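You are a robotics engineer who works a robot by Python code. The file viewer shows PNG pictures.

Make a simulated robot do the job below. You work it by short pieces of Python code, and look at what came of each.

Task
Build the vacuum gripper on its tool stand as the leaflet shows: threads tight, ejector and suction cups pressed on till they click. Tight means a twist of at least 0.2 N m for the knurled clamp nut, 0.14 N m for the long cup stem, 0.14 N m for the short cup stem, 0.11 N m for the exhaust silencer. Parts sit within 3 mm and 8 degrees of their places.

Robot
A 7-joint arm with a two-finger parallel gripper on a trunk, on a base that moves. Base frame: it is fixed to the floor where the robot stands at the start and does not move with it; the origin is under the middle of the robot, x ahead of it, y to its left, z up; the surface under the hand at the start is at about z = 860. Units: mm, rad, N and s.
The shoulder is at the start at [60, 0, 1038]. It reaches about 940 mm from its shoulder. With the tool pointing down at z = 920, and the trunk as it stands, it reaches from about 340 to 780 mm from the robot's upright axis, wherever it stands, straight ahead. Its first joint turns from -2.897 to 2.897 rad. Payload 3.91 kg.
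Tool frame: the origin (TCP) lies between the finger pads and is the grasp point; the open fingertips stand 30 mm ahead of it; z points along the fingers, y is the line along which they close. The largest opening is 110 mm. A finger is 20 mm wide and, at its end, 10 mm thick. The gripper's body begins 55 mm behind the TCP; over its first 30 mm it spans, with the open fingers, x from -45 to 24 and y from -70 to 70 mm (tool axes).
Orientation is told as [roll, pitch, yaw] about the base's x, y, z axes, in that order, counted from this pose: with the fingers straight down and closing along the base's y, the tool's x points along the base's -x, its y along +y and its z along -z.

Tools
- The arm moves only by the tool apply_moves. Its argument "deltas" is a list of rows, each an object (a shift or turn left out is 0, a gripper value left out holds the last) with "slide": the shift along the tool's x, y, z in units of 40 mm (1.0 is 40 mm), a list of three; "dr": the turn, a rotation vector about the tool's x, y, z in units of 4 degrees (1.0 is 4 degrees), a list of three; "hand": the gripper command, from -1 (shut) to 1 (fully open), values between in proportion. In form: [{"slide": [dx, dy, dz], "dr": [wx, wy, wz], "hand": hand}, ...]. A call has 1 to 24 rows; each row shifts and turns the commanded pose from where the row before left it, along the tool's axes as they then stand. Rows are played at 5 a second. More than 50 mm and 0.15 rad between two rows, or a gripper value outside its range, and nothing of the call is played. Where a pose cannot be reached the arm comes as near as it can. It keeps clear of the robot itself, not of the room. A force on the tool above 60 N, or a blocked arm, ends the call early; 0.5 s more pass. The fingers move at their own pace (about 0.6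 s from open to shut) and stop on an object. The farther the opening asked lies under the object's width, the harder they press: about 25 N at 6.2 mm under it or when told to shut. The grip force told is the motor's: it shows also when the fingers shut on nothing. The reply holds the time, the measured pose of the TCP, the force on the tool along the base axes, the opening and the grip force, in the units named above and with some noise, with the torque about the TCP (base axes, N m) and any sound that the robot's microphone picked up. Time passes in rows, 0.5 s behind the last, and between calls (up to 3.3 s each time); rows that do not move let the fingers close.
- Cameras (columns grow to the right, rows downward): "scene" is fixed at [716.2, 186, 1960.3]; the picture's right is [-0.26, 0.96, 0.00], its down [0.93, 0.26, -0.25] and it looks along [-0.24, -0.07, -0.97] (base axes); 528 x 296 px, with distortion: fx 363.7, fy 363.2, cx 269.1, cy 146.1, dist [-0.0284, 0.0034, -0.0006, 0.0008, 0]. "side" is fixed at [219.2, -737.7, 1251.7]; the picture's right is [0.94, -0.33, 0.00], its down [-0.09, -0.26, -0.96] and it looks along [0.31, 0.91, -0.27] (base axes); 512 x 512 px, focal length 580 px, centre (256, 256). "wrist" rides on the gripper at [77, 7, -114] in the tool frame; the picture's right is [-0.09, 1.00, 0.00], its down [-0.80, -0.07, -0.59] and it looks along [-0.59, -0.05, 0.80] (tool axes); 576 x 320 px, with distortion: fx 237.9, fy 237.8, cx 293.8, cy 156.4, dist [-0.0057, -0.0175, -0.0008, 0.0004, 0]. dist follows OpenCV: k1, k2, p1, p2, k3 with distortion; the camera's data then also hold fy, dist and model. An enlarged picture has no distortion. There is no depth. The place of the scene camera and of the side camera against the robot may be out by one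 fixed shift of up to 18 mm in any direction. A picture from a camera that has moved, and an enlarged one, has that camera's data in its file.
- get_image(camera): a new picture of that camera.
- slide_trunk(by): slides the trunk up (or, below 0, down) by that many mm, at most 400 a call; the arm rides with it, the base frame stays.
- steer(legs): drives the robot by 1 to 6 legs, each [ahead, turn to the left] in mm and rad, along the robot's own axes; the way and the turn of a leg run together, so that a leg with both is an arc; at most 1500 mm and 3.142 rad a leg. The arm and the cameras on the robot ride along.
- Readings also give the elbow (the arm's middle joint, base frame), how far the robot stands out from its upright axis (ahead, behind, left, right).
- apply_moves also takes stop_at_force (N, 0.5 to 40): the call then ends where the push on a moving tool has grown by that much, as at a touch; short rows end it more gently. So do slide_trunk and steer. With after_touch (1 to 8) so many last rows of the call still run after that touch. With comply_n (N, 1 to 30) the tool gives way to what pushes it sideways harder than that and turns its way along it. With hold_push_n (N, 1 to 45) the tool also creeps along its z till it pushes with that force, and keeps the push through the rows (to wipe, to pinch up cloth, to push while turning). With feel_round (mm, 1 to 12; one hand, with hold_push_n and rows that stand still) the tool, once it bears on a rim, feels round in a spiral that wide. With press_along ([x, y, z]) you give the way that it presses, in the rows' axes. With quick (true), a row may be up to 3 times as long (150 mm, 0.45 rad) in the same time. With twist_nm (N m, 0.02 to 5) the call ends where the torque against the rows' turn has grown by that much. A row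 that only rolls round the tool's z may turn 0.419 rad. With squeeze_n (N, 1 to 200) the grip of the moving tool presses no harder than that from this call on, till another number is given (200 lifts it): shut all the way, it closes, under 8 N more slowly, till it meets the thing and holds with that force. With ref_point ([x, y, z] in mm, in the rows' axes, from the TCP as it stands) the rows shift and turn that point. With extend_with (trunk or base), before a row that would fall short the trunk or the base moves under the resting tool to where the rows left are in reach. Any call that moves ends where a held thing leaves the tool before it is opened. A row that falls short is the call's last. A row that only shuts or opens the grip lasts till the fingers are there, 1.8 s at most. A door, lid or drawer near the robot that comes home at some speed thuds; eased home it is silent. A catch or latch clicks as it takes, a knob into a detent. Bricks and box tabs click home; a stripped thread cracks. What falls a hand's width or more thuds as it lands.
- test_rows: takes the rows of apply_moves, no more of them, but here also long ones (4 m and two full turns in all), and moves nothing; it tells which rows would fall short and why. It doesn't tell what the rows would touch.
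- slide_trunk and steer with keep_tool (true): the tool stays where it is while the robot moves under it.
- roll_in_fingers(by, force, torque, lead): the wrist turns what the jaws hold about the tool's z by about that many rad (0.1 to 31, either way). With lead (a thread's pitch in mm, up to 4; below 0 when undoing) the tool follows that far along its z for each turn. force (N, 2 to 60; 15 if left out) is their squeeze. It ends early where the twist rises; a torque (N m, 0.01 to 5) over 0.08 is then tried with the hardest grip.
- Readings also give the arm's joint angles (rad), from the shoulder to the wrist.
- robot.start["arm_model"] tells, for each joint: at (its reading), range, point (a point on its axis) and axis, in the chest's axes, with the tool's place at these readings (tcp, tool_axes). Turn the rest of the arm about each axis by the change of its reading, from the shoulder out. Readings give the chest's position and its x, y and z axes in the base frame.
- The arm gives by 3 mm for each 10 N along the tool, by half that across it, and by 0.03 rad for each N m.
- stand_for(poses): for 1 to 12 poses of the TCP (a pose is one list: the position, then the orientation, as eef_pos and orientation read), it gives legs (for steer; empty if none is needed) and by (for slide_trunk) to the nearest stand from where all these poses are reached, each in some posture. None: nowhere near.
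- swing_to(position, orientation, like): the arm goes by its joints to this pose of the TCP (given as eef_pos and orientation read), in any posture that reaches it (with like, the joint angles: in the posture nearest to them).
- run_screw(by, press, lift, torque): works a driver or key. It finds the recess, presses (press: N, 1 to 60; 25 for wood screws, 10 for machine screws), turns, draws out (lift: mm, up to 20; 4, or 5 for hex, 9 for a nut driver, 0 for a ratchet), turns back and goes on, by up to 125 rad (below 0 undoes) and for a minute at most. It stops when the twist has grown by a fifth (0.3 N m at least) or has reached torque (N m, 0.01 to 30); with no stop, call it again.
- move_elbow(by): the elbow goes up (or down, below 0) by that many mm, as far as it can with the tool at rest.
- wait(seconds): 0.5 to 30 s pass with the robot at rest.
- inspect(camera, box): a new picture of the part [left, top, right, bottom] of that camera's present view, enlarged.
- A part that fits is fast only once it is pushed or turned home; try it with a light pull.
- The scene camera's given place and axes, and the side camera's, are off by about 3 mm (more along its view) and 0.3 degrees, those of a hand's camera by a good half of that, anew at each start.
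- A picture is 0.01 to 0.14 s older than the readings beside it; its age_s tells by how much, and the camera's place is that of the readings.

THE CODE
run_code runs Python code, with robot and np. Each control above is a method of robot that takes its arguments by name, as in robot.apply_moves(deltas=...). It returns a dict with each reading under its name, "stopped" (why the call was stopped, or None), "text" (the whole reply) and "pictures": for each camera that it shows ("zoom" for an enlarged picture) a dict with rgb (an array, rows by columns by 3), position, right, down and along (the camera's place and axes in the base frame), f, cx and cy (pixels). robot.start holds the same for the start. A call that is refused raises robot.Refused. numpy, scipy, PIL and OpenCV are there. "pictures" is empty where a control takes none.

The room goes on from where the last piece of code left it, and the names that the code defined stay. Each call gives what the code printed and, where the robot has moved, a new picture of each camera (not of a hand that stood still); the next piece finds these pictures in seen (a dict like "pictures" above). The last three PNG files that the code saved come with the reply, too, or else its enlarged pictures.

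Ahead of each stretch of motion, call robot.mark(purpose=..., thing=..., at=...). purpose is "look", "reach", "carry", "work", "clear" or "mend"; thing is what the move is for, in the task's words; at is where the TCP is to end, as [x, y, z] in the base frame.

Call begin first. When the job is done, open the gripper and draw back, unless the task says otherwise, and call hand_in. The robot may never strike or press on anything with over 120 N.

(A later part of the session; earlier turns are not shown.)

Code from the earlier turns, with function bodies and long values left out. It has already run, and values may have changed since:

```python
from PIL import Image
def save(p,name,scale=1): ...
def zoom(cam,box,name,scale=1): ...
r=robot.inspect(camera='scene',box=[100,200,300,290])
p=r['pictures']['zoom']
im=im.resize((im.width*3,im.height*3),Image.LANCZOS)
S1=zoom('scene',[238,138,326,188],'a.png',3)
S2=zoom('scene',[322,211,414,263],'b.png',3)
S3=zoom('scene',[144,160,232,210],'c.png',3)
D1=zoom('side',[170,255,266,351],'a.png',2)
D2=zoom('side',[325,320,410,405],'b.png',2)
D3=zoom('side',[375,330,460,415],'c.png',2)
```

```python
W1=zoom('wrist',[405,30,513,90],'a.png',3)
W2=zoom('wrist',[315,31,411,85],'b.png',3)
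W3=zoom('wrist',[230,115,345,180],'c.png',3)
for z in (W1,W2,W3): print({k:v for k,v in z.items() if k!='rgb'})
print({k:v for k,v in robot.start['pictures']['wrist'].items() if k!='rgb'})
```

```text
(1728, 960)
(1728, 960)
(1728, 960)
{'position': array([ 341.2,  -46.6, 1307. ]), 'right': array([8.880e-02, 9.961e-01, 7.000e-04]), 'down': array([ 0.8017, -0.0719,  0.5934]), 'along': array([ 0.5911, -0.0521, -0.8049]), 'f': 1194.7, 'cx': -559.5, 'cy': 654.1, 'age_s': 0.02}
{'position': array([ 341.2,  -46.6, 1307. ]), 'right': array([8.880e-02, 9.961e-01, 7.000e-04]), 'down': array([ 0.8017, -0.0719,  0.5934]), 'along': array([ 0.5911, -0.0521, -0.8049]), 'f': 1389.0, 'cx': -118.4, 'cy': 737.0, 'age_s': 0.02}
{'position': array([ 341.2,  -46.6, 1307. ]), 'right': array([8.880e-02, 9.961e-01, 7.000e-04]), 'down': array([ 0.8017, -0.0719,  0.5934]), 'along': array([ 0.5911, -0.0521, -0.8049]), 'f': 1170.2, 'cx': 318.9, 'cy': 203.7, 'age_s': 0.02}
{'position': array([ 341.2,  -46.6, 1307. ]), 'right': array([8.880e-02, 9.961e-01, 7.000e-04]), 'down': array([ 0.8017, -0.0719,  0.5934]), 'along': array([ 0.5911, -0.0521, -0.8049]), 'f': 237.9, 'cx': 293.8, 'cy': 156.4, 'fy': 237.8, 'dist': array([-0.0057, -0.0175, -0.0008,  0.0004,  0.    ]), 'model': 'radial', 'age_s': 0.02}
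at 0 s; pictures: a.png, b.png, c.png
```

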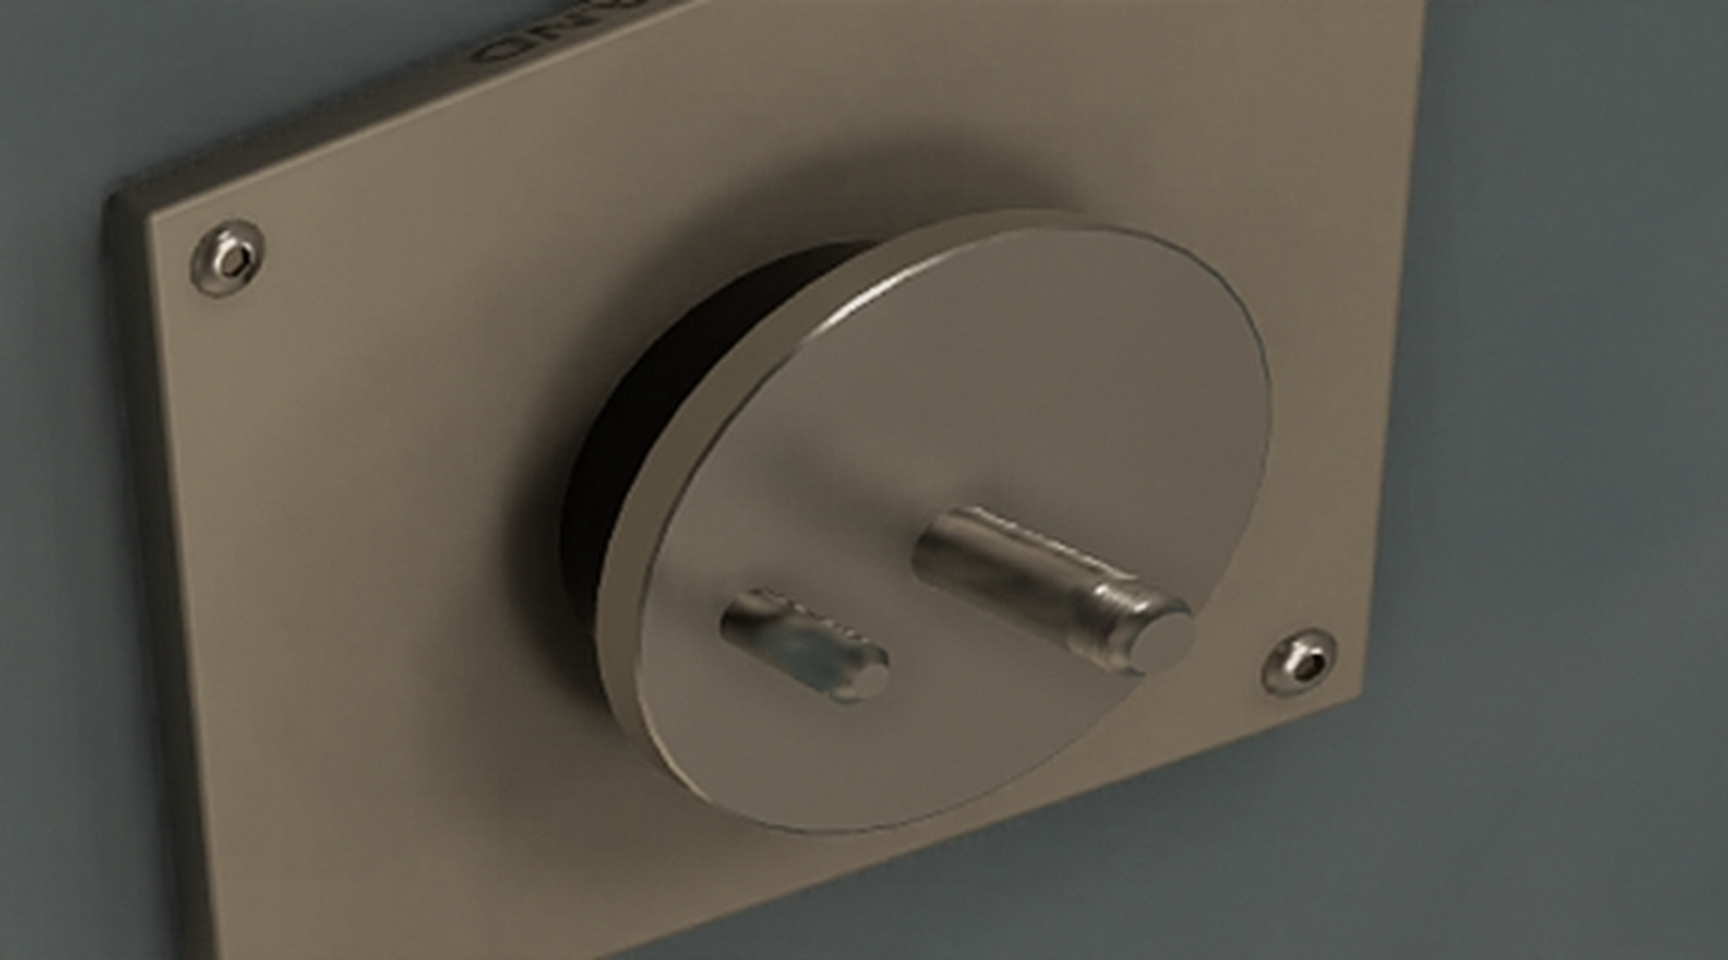

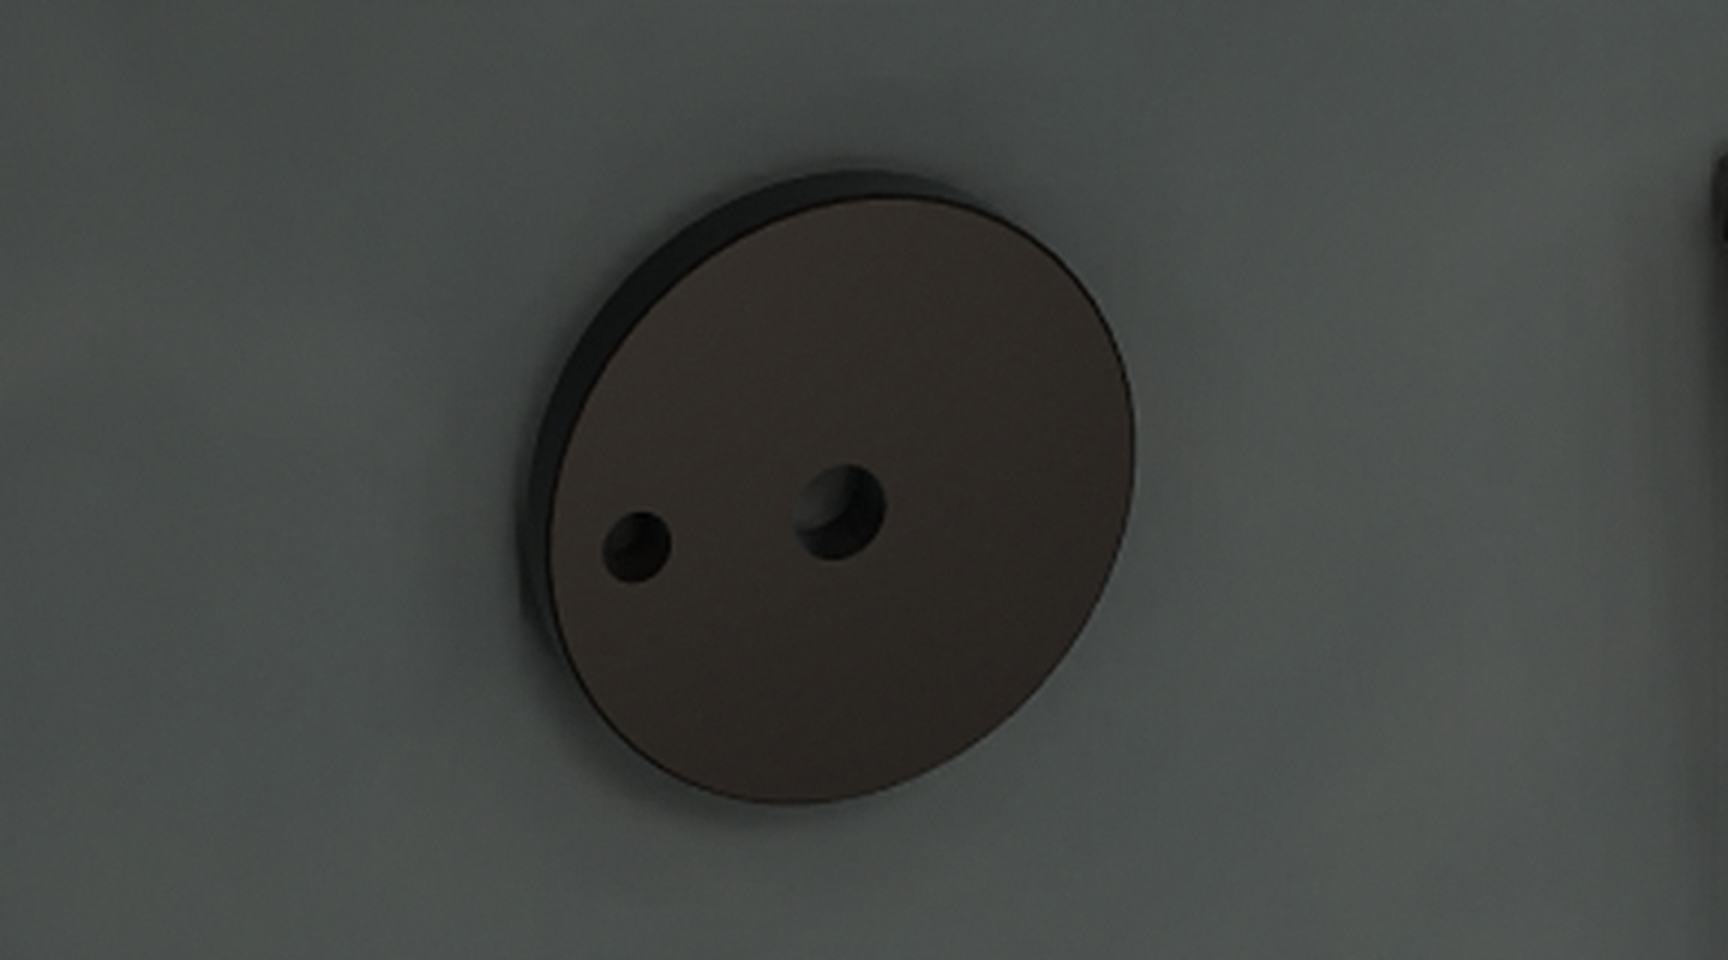

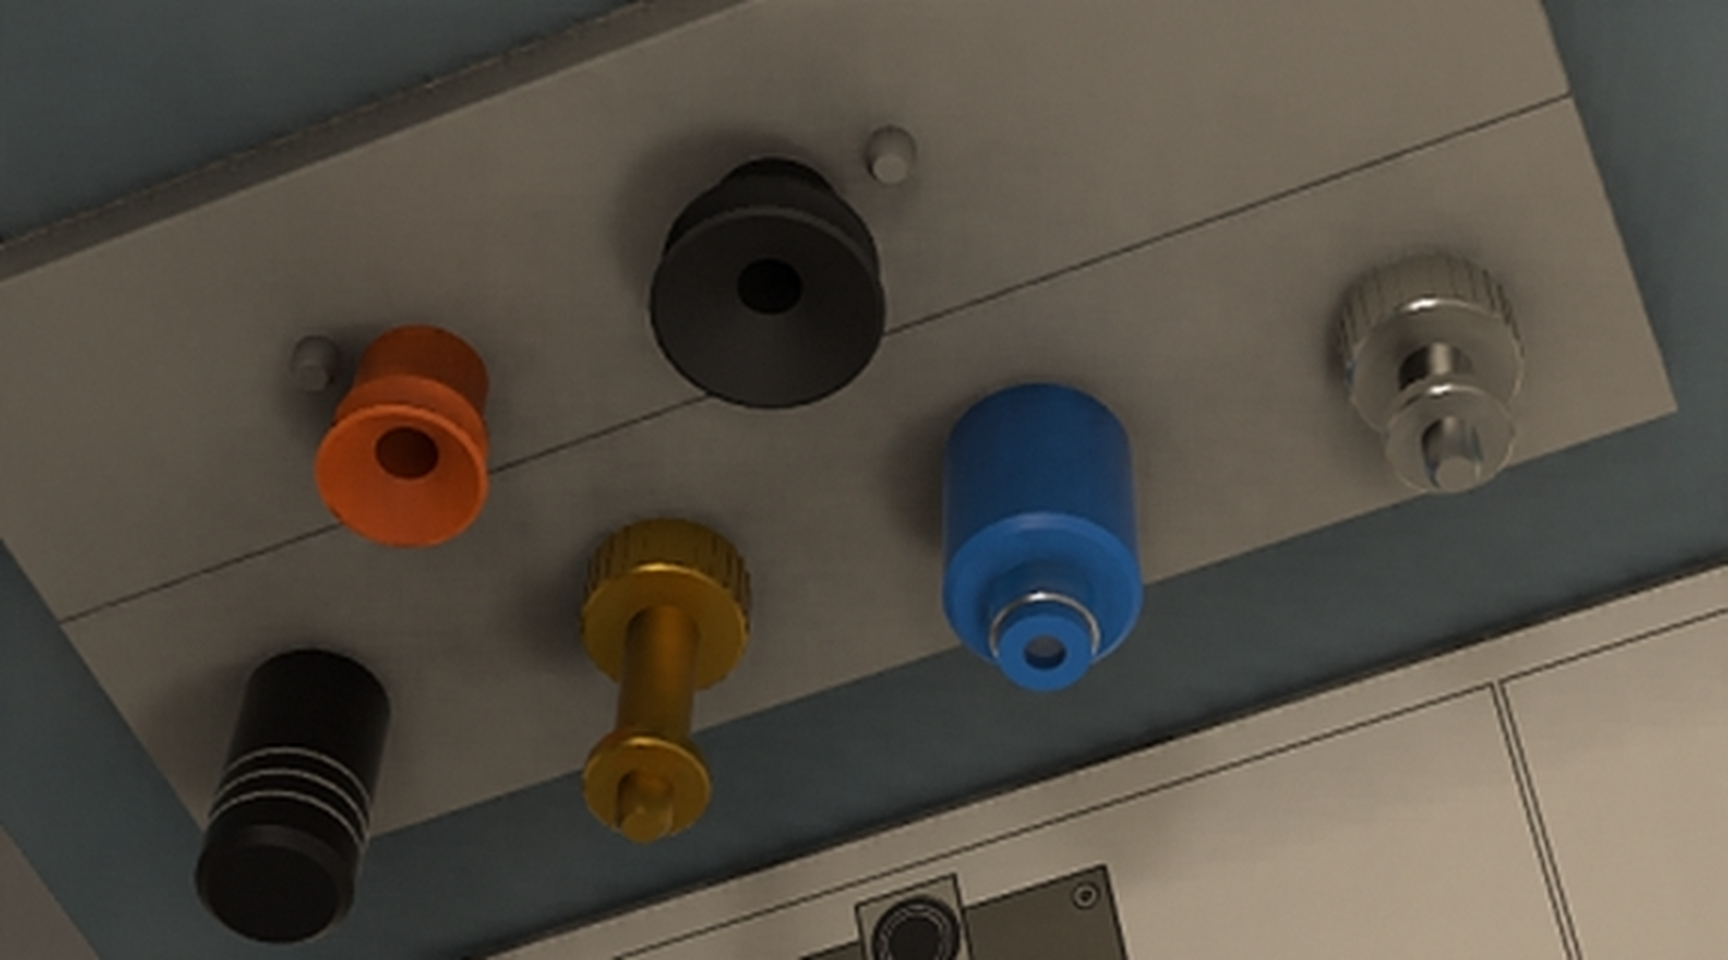

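```python
W4=zoom('wrist',[470,88,576,152],'a.png',3)
D4=zoom('side',[205,230,290,315],'b.png',2)
D5=zoom('side',[188,98,273,183],'c.png',2)
```

```text
(1728, 960)
(1024, 1024)
(1024, 1024)
at 0 s; pictures: a.png, b.png, c.png
```

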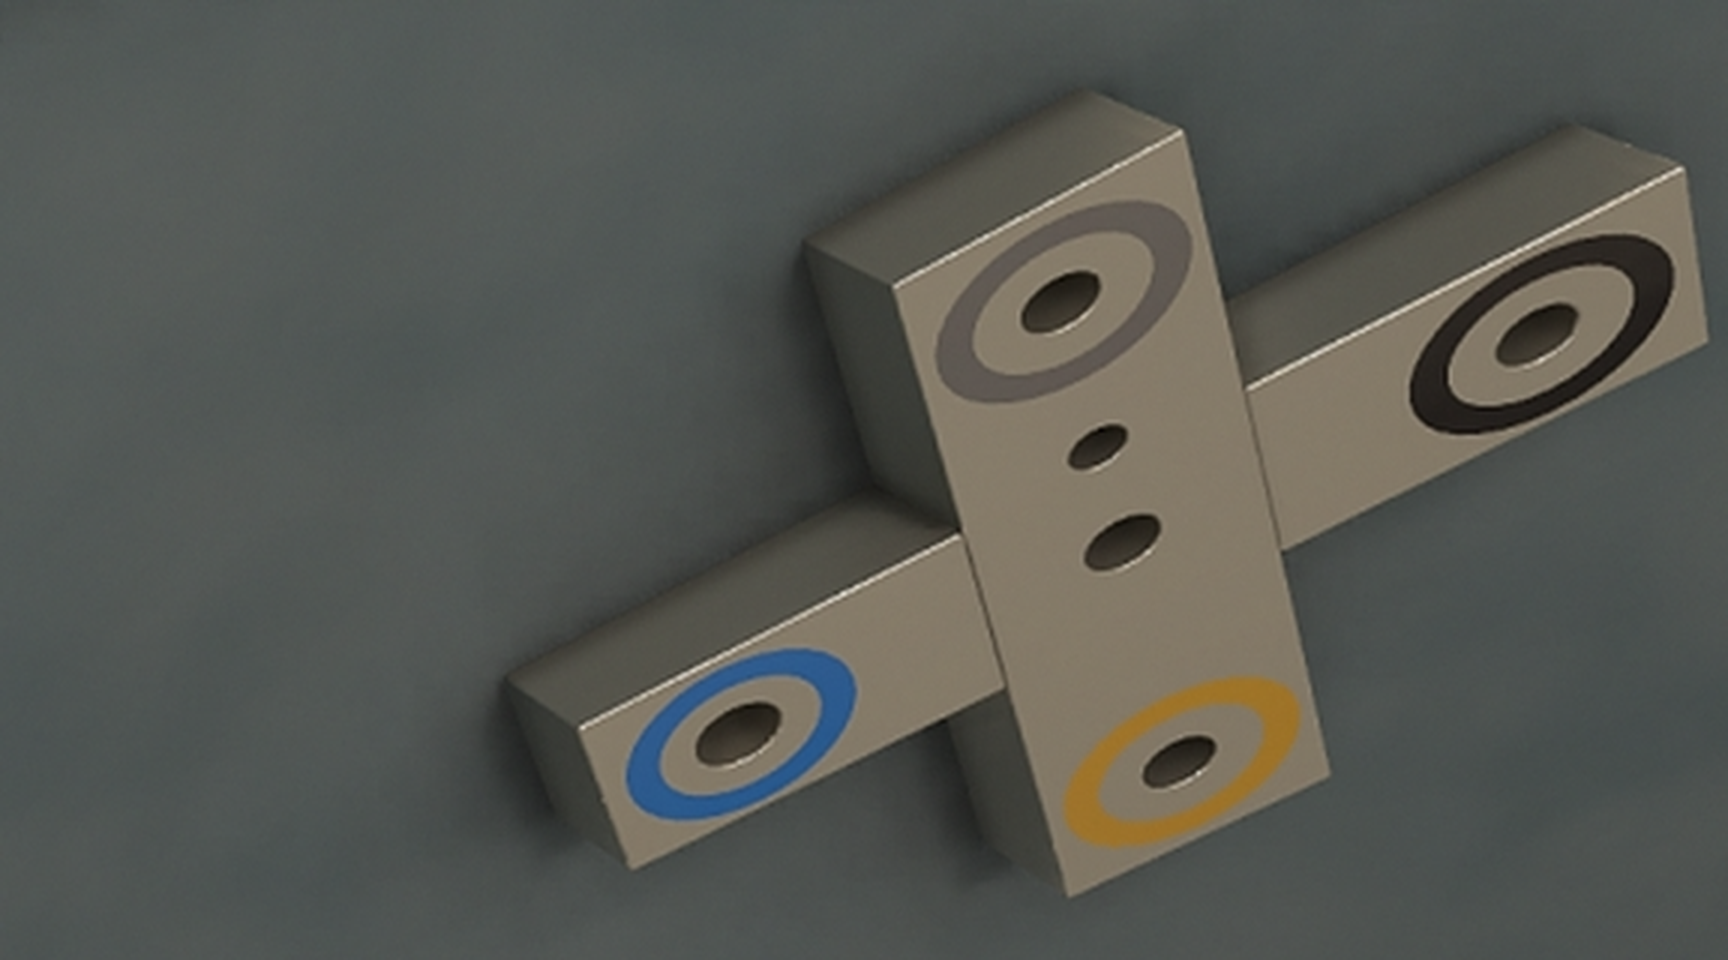

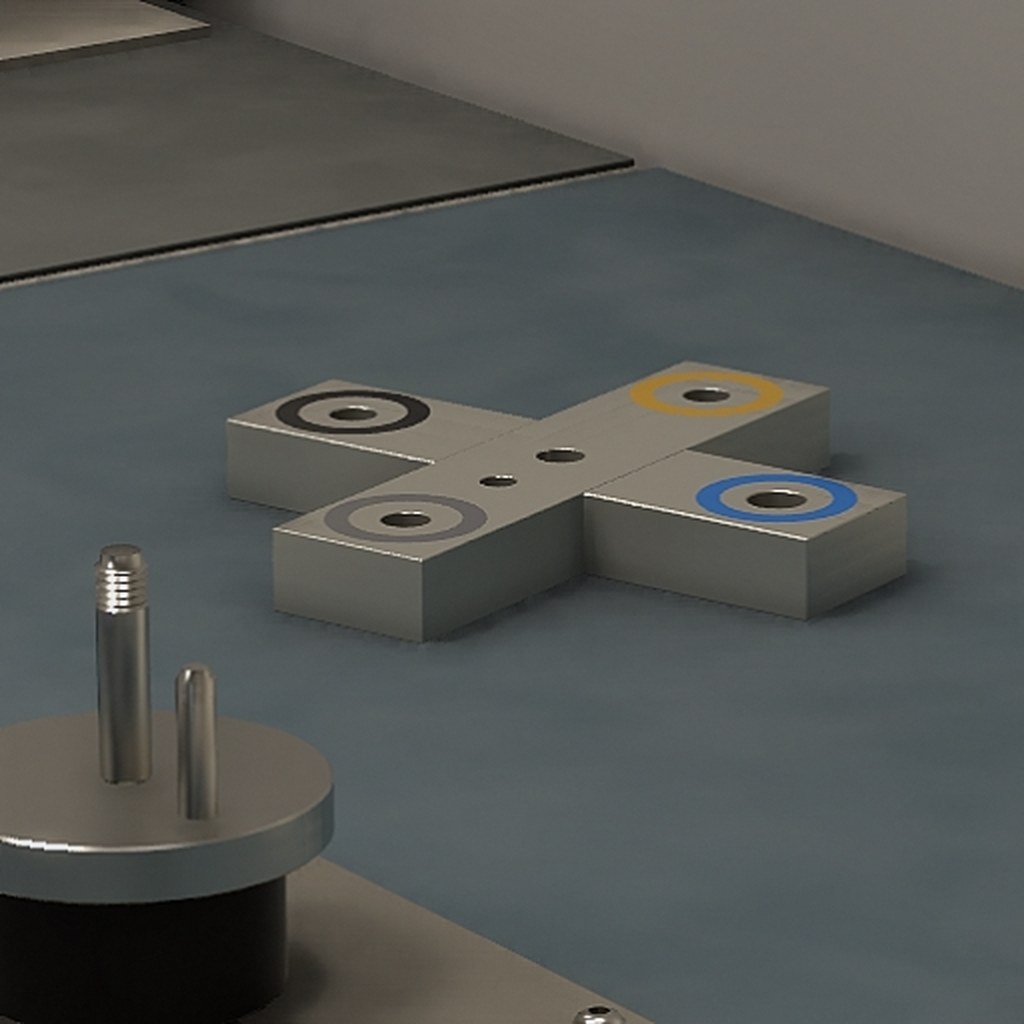

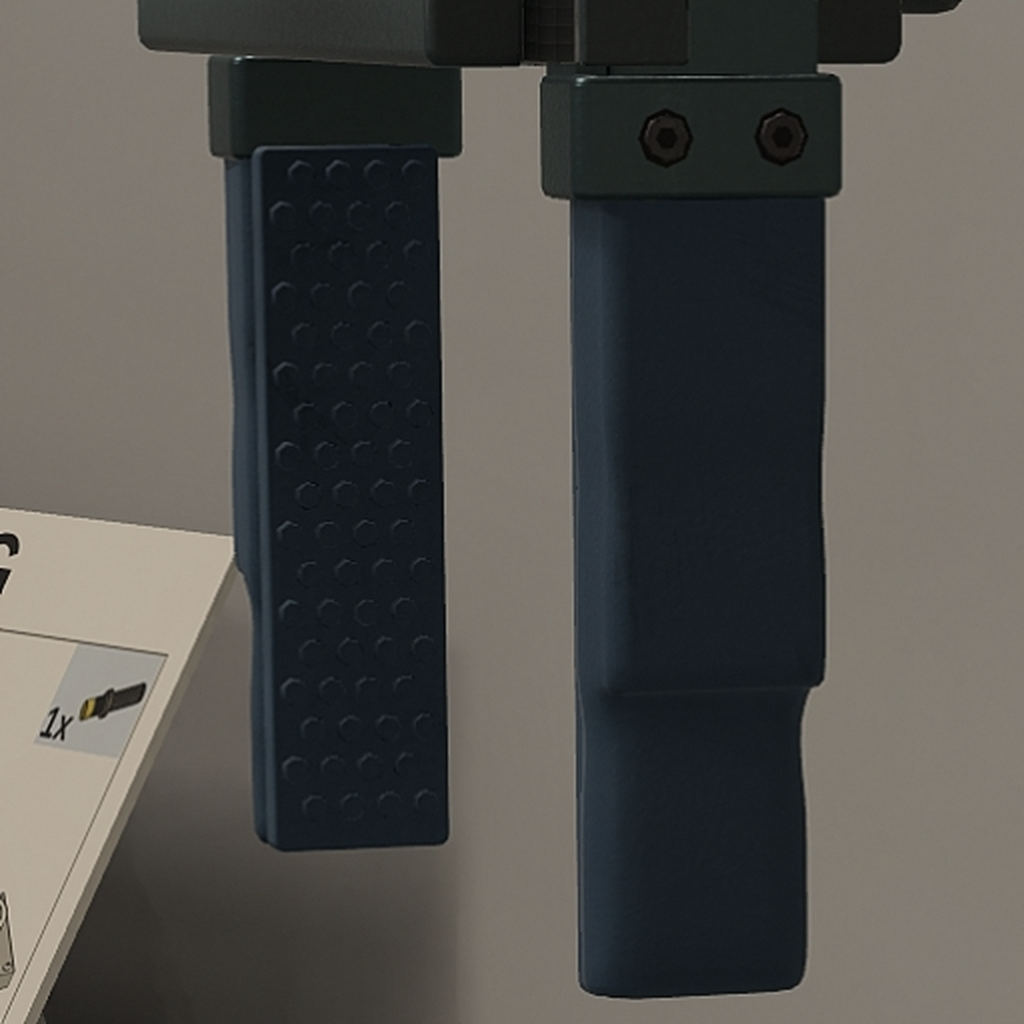

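```python
S4=zoom('scene',[336,158,424,208],'a.png',3)
D6=zoom('side',[195,305,280,390],'b.png',2)
S5=zoom('scene',[160,55,260,111],'c.png',3)
```

```text
(1584, 888)
(1024, 1024)
(1584, 888)
at 0 s; pictures: a.png, b.png, c.png
```

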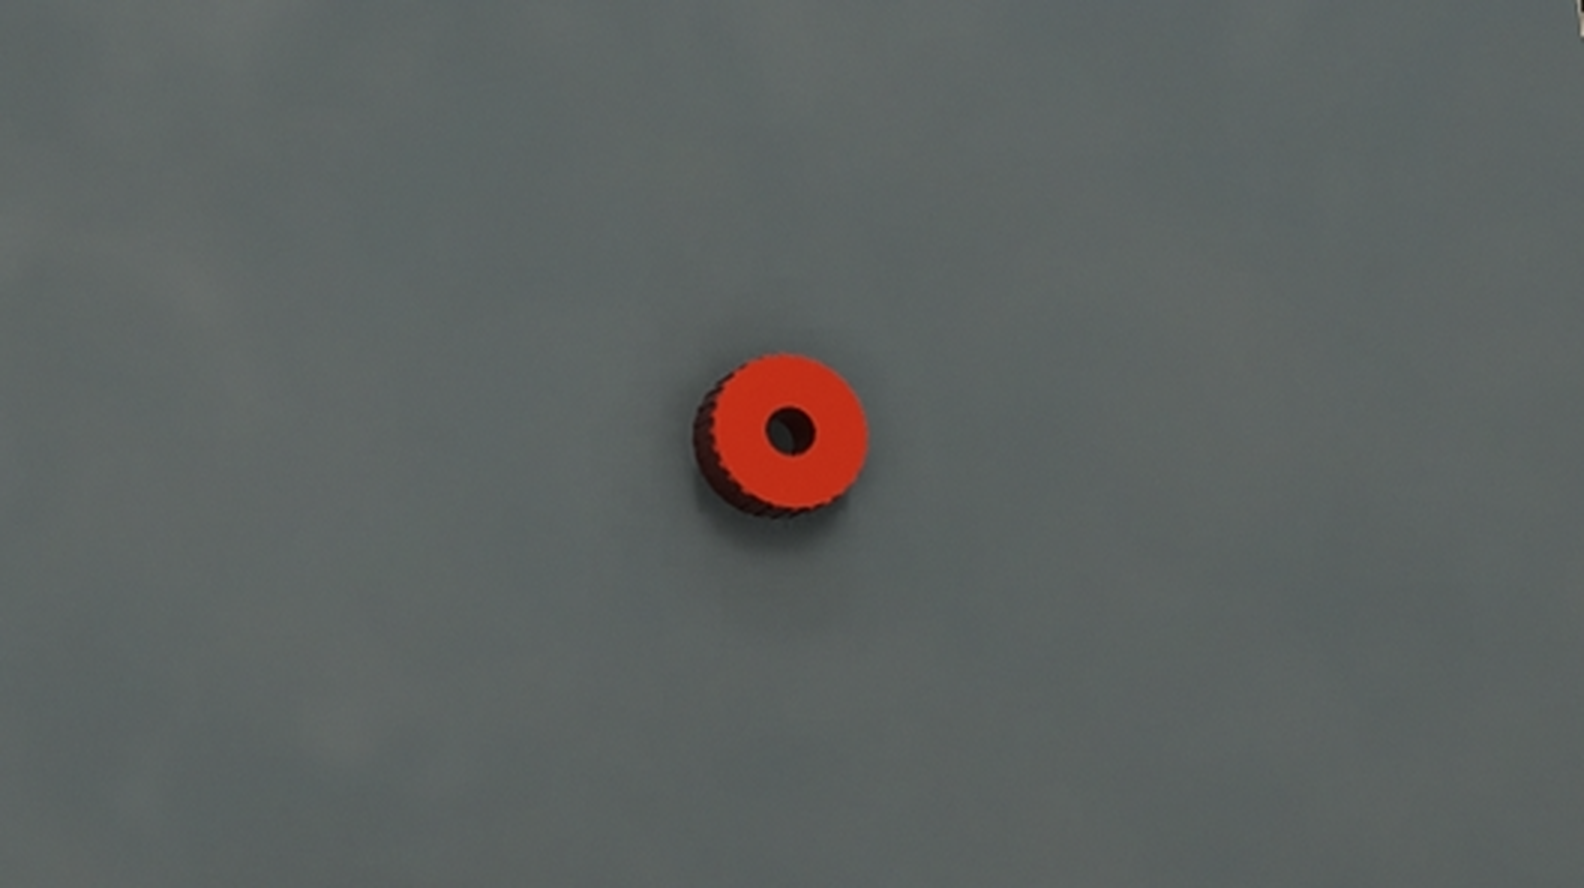

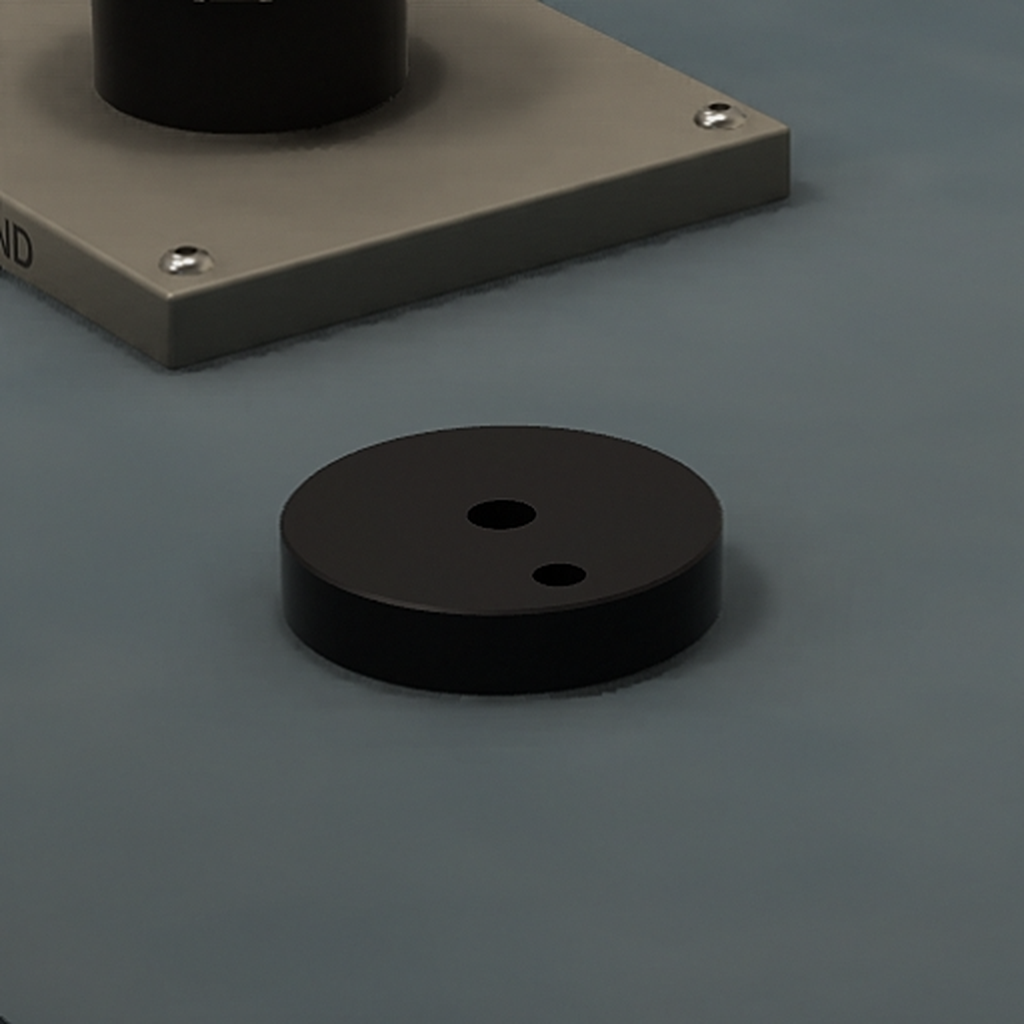

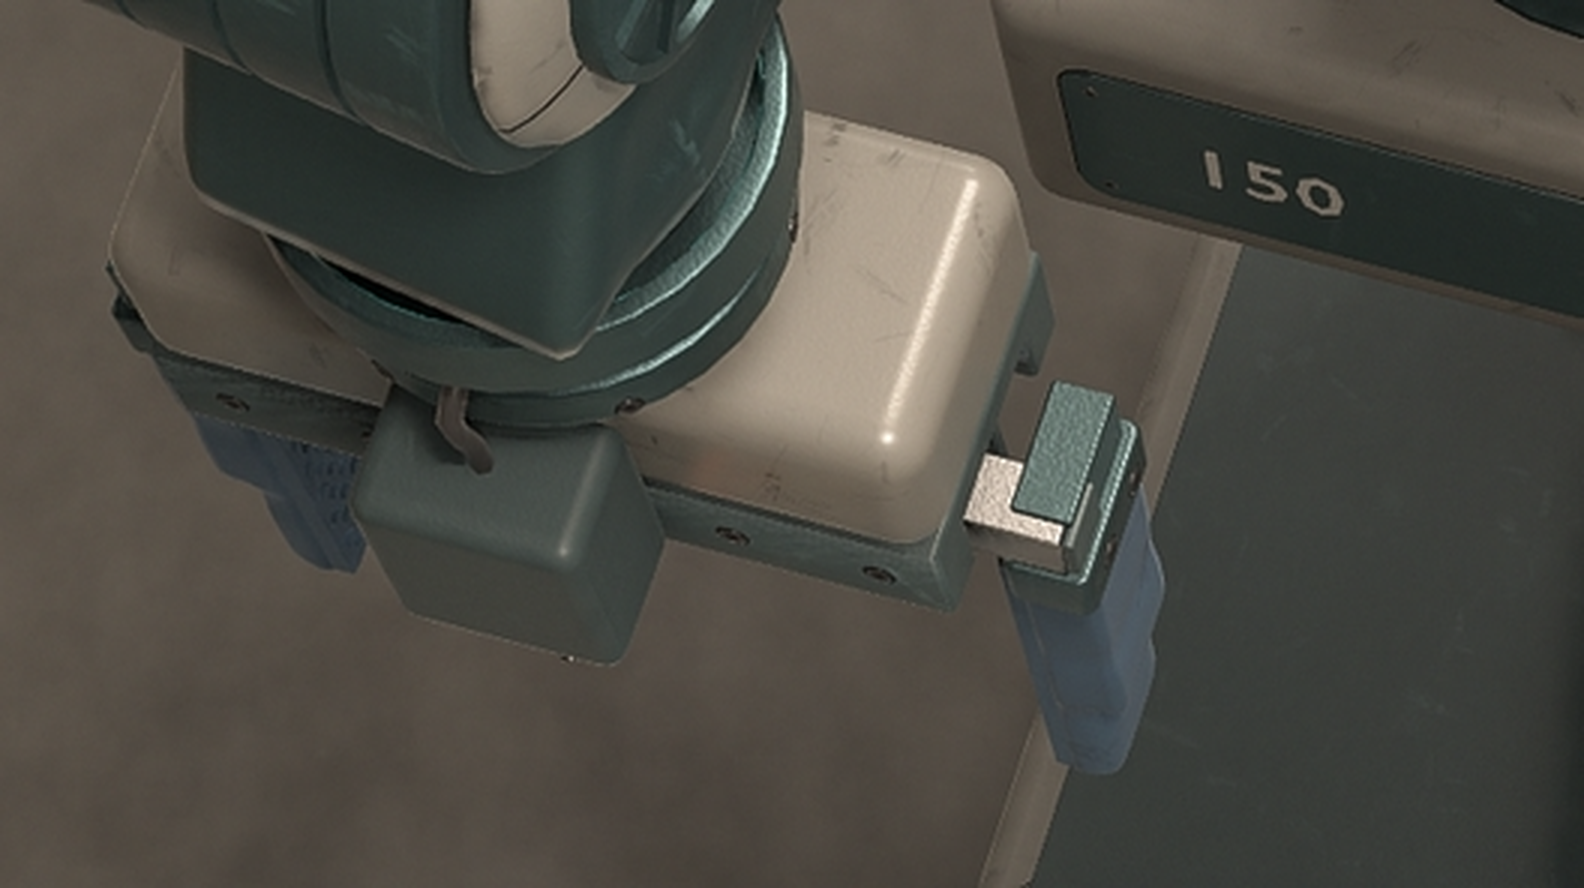

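```python
W5=zoom('wrist',[130,110,274,190],'a.png',3)
W6=zoom('wrist',[330,95,474,175],'b.png',3)
```

```text
(1728, 960)
(1728, 960)
at 0 s; pictures: a.png, b.png
```

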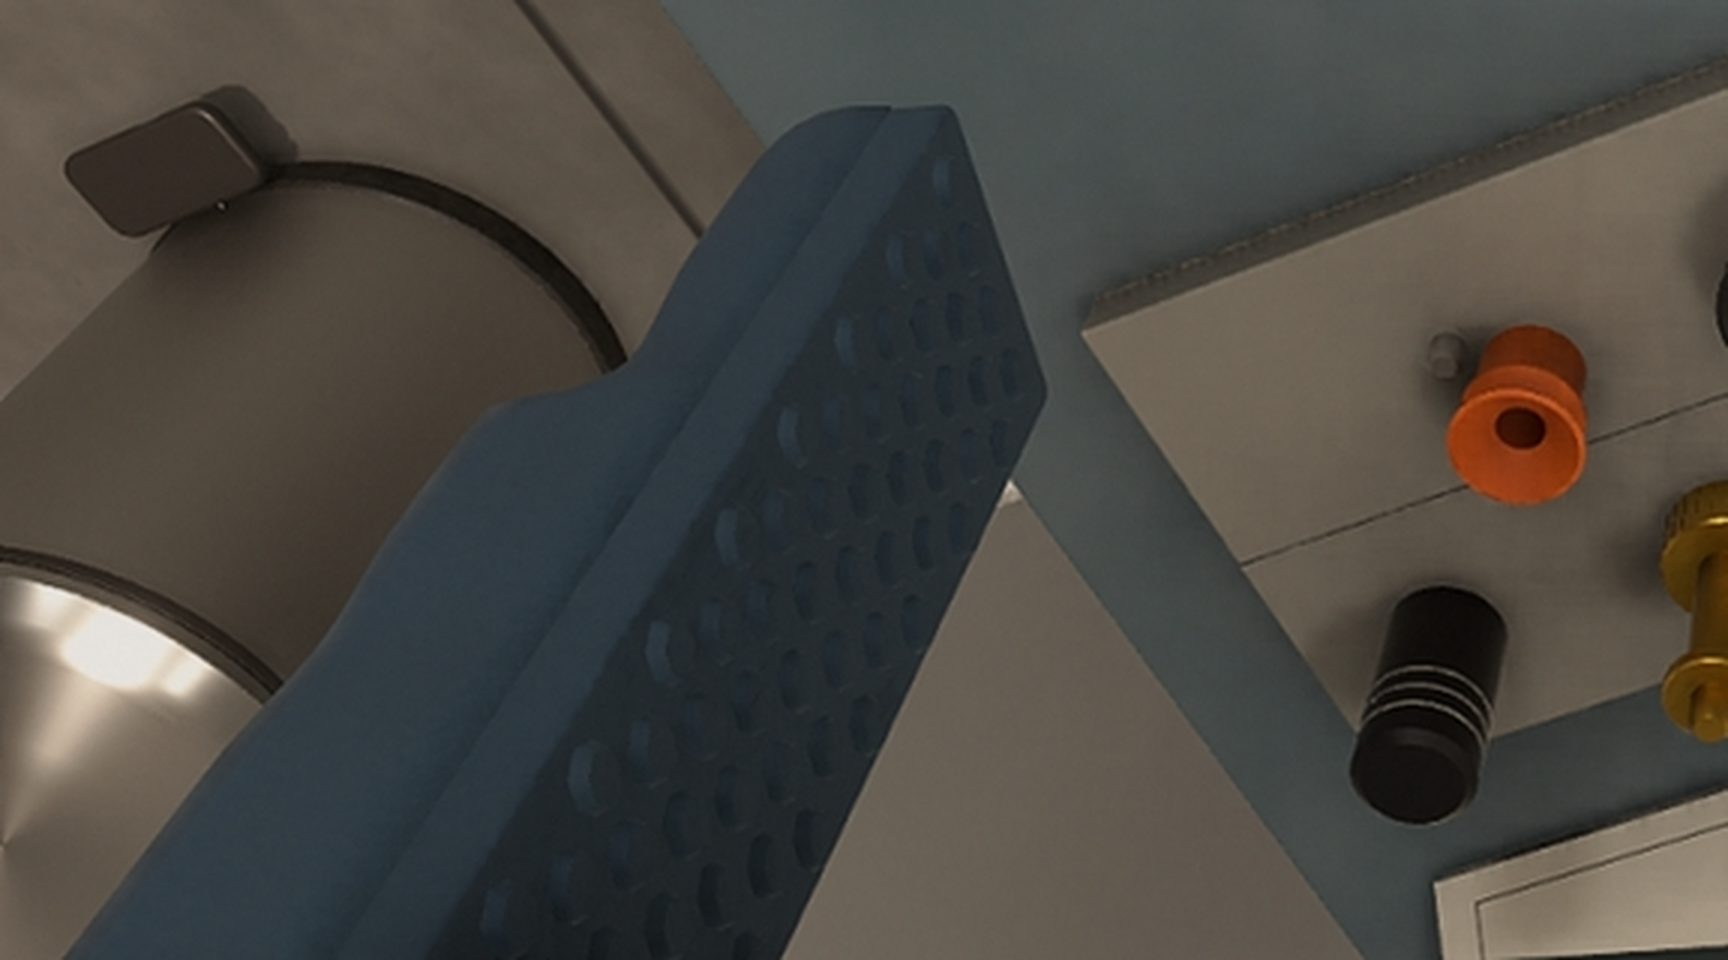

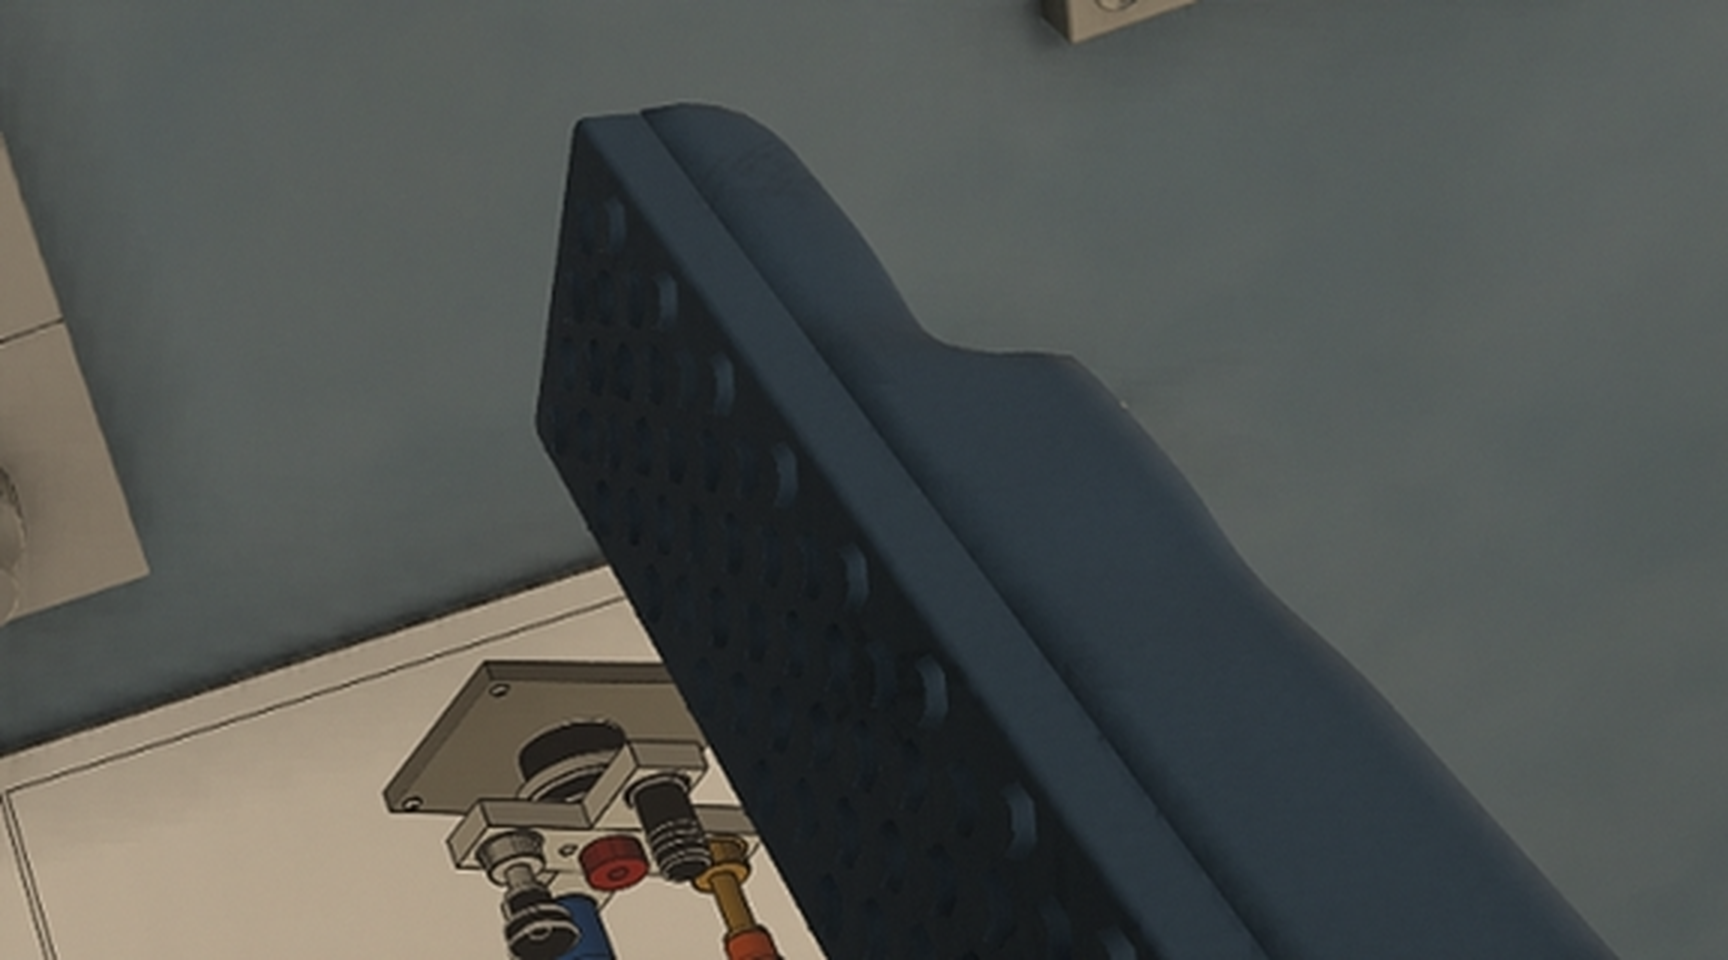

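```python
from scipy.spatial.transform import Rotation as Rot
from scipy.optimize import least_squares
np.set_printoptions(precision=2,suppress=True,linewidth=160)
R0=np.diag([-1.,1,-1])
def ori2R(o): return Rot.from_euler('xyz',o).as_matrix()@R0
def R2ori(R): return Rot.from_matrix(R@R0.T).as_euler('xyz')
def camR(p):
    M=np.array([p['right'],p['down'],p['along']]).T
    U,_,Vt=np.linalg.svd(M); return U@Vt
st=robot.start
Rt0=ori2R(st['orientation']); pt0=np.array(st['eef_pos'])
print(Rt0.T@(W1['position']-pt0), Rt0.T@camR(W1))
OBS=[]  # (camname, pic, name, u, v, sigma_px)
def add(cam,p,s,d,sig=1.5):
    for k,(u,v) in d.items(): OBS.append((cam,p,k,(u+.5)/s,(v+.5)/s,sig/s))
add('scene',S1,3,dict(spC=(266,241),spH=(155,219),stud=(1190,466),pin=(1062,484),stA=(772,253),stB=(1502,238),stC=(1539,851),stD=(791,867)))
add('scene',S2,3,dict(cGrey=(625,161),cPin=(691,319),cC=(738,431),cGold=(855,706),cBlue=(480,531),cBlack=(995,331),k1=(498,99),k2=(671,31),k3=(1047,204),k4=(1127,388),k5=(987,771),k6=(808,843),k7=(424,662),k8=(348,476)))
add('scene',S3,3,dict(sil=(182,567),lng=(527,550),ej=(908,547),sht=(1282,549),peg1=(965,257),rk1=(119,125),rk3=(1490,738)))
add('scene',S3,3,dict(bcup=(829,263),ocup=(482,304)),3)
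add('scene',S4,3,dict(nut=(790,430)))
add('side',D1,2,dict(stud=(480,219),pin=(546,323),stA=(417,797),stB=(30,564),stD=(965,646),nut=(70,214)))
add('side',D2,2,dict(sht=(220,81),ej=(575,160),lng=(973,249),peg1=(227,605),peg2=(818,913)))
add('side',D2,2,dict(bcup=(380,508),ocup=(804,686)),3)
add('side',D3,2,dict(sil=(806,417)))
add('side',D4,2,dict(cGrey=(405,518),cPin=(498,481),cC=(560,455),cGold=(706,395),cBlue=(776,498),cBlack=(353,412),k1=(422,560),k2=(274,529),k3=(228,419),k4=(330,379),k5=(686,361),k6=(829,388),k7=(906,494),k8=(807,539),k1b=(423,641),k8b=(807,618)))
add('side',D6,2,dict(spC=(501,514),spH=(559,574)))
add('wrist',W1,3,dict(stud=(1165,641),pin=(869,681),stA=(151,216),stC=(1362,694)),2)
add('wrist',W2,3,dict(spC=(839,511),spH=(637,547)),2)
add('wrist',W3,3,dict(lng=(645,822),ej=(1045,650),sht=(1456,470),peg1=(889,167),peg2=(312,375),sil=(274,892),rk3=(1677,408)),2)
add('wrist',W3,3,dict(ocup=(401,476),bcup=(767,307)),3)
add('wrist',W4,3,dict(cGrey=(1061,302),cPin=(1098,447),cC=(1123,543),cGold=(1180,762),cBlue=(739,735),cBlack=(1538,335),k1=(894,288),k2=(1184,130),k3=(1685,166),k4=(1708,341),k5=(1330,774),k6=(1070,897),k7=(632,869),k8=(580,729),k1b=(805,243),k8b=(507,680)),2)
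add('wrist',W5,3,dict(rk1=(1083,333)),2)
add('wrist',W6,3,dict(stD=(1073,42)),2)
def proj(p,X,pos=None,R=None):
    pos=p['position'] if pos is None else pos; R=camR(p) if R is None else R
    c=(np.asarray(X,float)-pos)@R
    return np.stack([p['cx']+p['f']*c[...,0]/c[...,2],p['cy']+p['f']*c[...,1]/c[...,2]],-1)
for p,s,y in ((W5,3,-55),(W6,3,55),(D5,2,55)):
    print([proj(p,pt0+Rt0@np.array([x,y,30]))*s for x in (10,-10)])
def ray(p,u,v,pos=None,R=None):
    pos=p['position'] if pos is None else pos; R=camR(p) if R is None else R
    d=R@np.array([(u-p['cx'])/p['f'],(v-p['cy'])/p['f'],1]); return pos,d/np.linalg.norm(d)
for p,uv in ((W5,(950,104)),(W5,(1048,392)),(W6,(577,119)),(W6,(535,428))):
    o,d=ray(p,uv[0]/3,uv[1]/3); o=Rt0.T@(o-pt0); d=Rt0.T@d; print(o+d*(30-o[2])/d[2])
def tri(rays):
    A=np.zeros((3,3));b=np.zeros(3)
    for o,d in rays:
        M=np.eye(3)-np.outer(d,d);A+=M;b+=M@o
    X=np.linalg.solve(A,b); return X,[np.linalg.norm(np.cross(X-o,d)) for o,d in rays]
names=sorted({o[2] for o in OBS})
for n in names:
    rs=[ray(o[1],o[3],o[4]) for o in OBS if o[2]==n and o[0]!='wrist']
    if len(rs)>1: X,e=tri(rs); print(n,X,np.array(e))
```

```text
[  77.72    6.28 -114.24] [[-0.09 -0.8  -0.59]
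 [ 1.   -0.07 -0.05]
 [-0.   -0.59  0.8 ]]
[array([984.89,  72.66]), array([1082.24,  370.45])]
[array([571.03,  88.79]), array([529.9 , 408.25])]
[array([237.09, 786.46]), array([414.92, 779.75])]
[  8.26 -57.55  30.  ]
[-11.34 -57.5   30.  ]
[ 8.18 55.54 30.  ]
[-11.38  55.45  30.  ]
bcup [594.16 -90.13 891.11] [2.89 2.89]
cBlack [598.48 495.79 866.88] [5.29 5.29]
cBlue [655.58 416.27 867.41] [5.01 5.01]
cC [627.06 456.01 866.97] [5.21 5.21]
cGold [666.71 484.62 867.05] [5.25 5.25]
cGrey [587.29 427.55 866.99] [5.06 5.06]
cPin [610.73 444.25 866.9 ] [5.07 5.07]
ej [637.83 -56.54 914.6 ] [3.06 3.06]
k1 [582.85 403.82 866.62] [4.87 4.87]
k2 [563.11 430.8  866.36] [4.93 4.93]
k3 [574.72 500.51 866.41] [5.21 5.21]
k4 [601.54 520.03 866.43] [5.63 5.63]
k5 [671.18 508.55 866.93] [5.29 5.29]
k6 [690.95 481.28 867.14] [5.22 5.22]
k7 [679.5  411.64 867.19] [4.95 4.95]
k8 [652.65 392.36 866.97] [4.96 4.96]
lng [ 655.5  -113.41  924.5 ] [2.94 2.94]
nut [457.03 468.49 863.  ] [5.21 5.21]
ocup [ 616.53 -144.17  891.38] [2.71 2.71]
peg1 [584.61 -72.81 872.04] [3.12 3.12]
pin [485.75 210.47 918.97] [3.97 3.97]
sht [620.64   0.72 904.43] [3.49 3.49]
sil [ 672.89 -170.53  912.53] [2.41 2.41]
spC [468.91  66.43 863.2 ] [3.57 3.57]
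spH [470.4   46.54 863.29] [3.44 3.44]
stA [446.91 152.45 862.08] [3.85 3.85]
stB [409.56 275.39 861.72] [4.48 4.48]
stD [550.76 183.6  862.93] [3.86 3.86]
stud [479.96 229.58 932.01] [4.17 4.17]
at 0 s; pictures: none, as the robot has not moved
```

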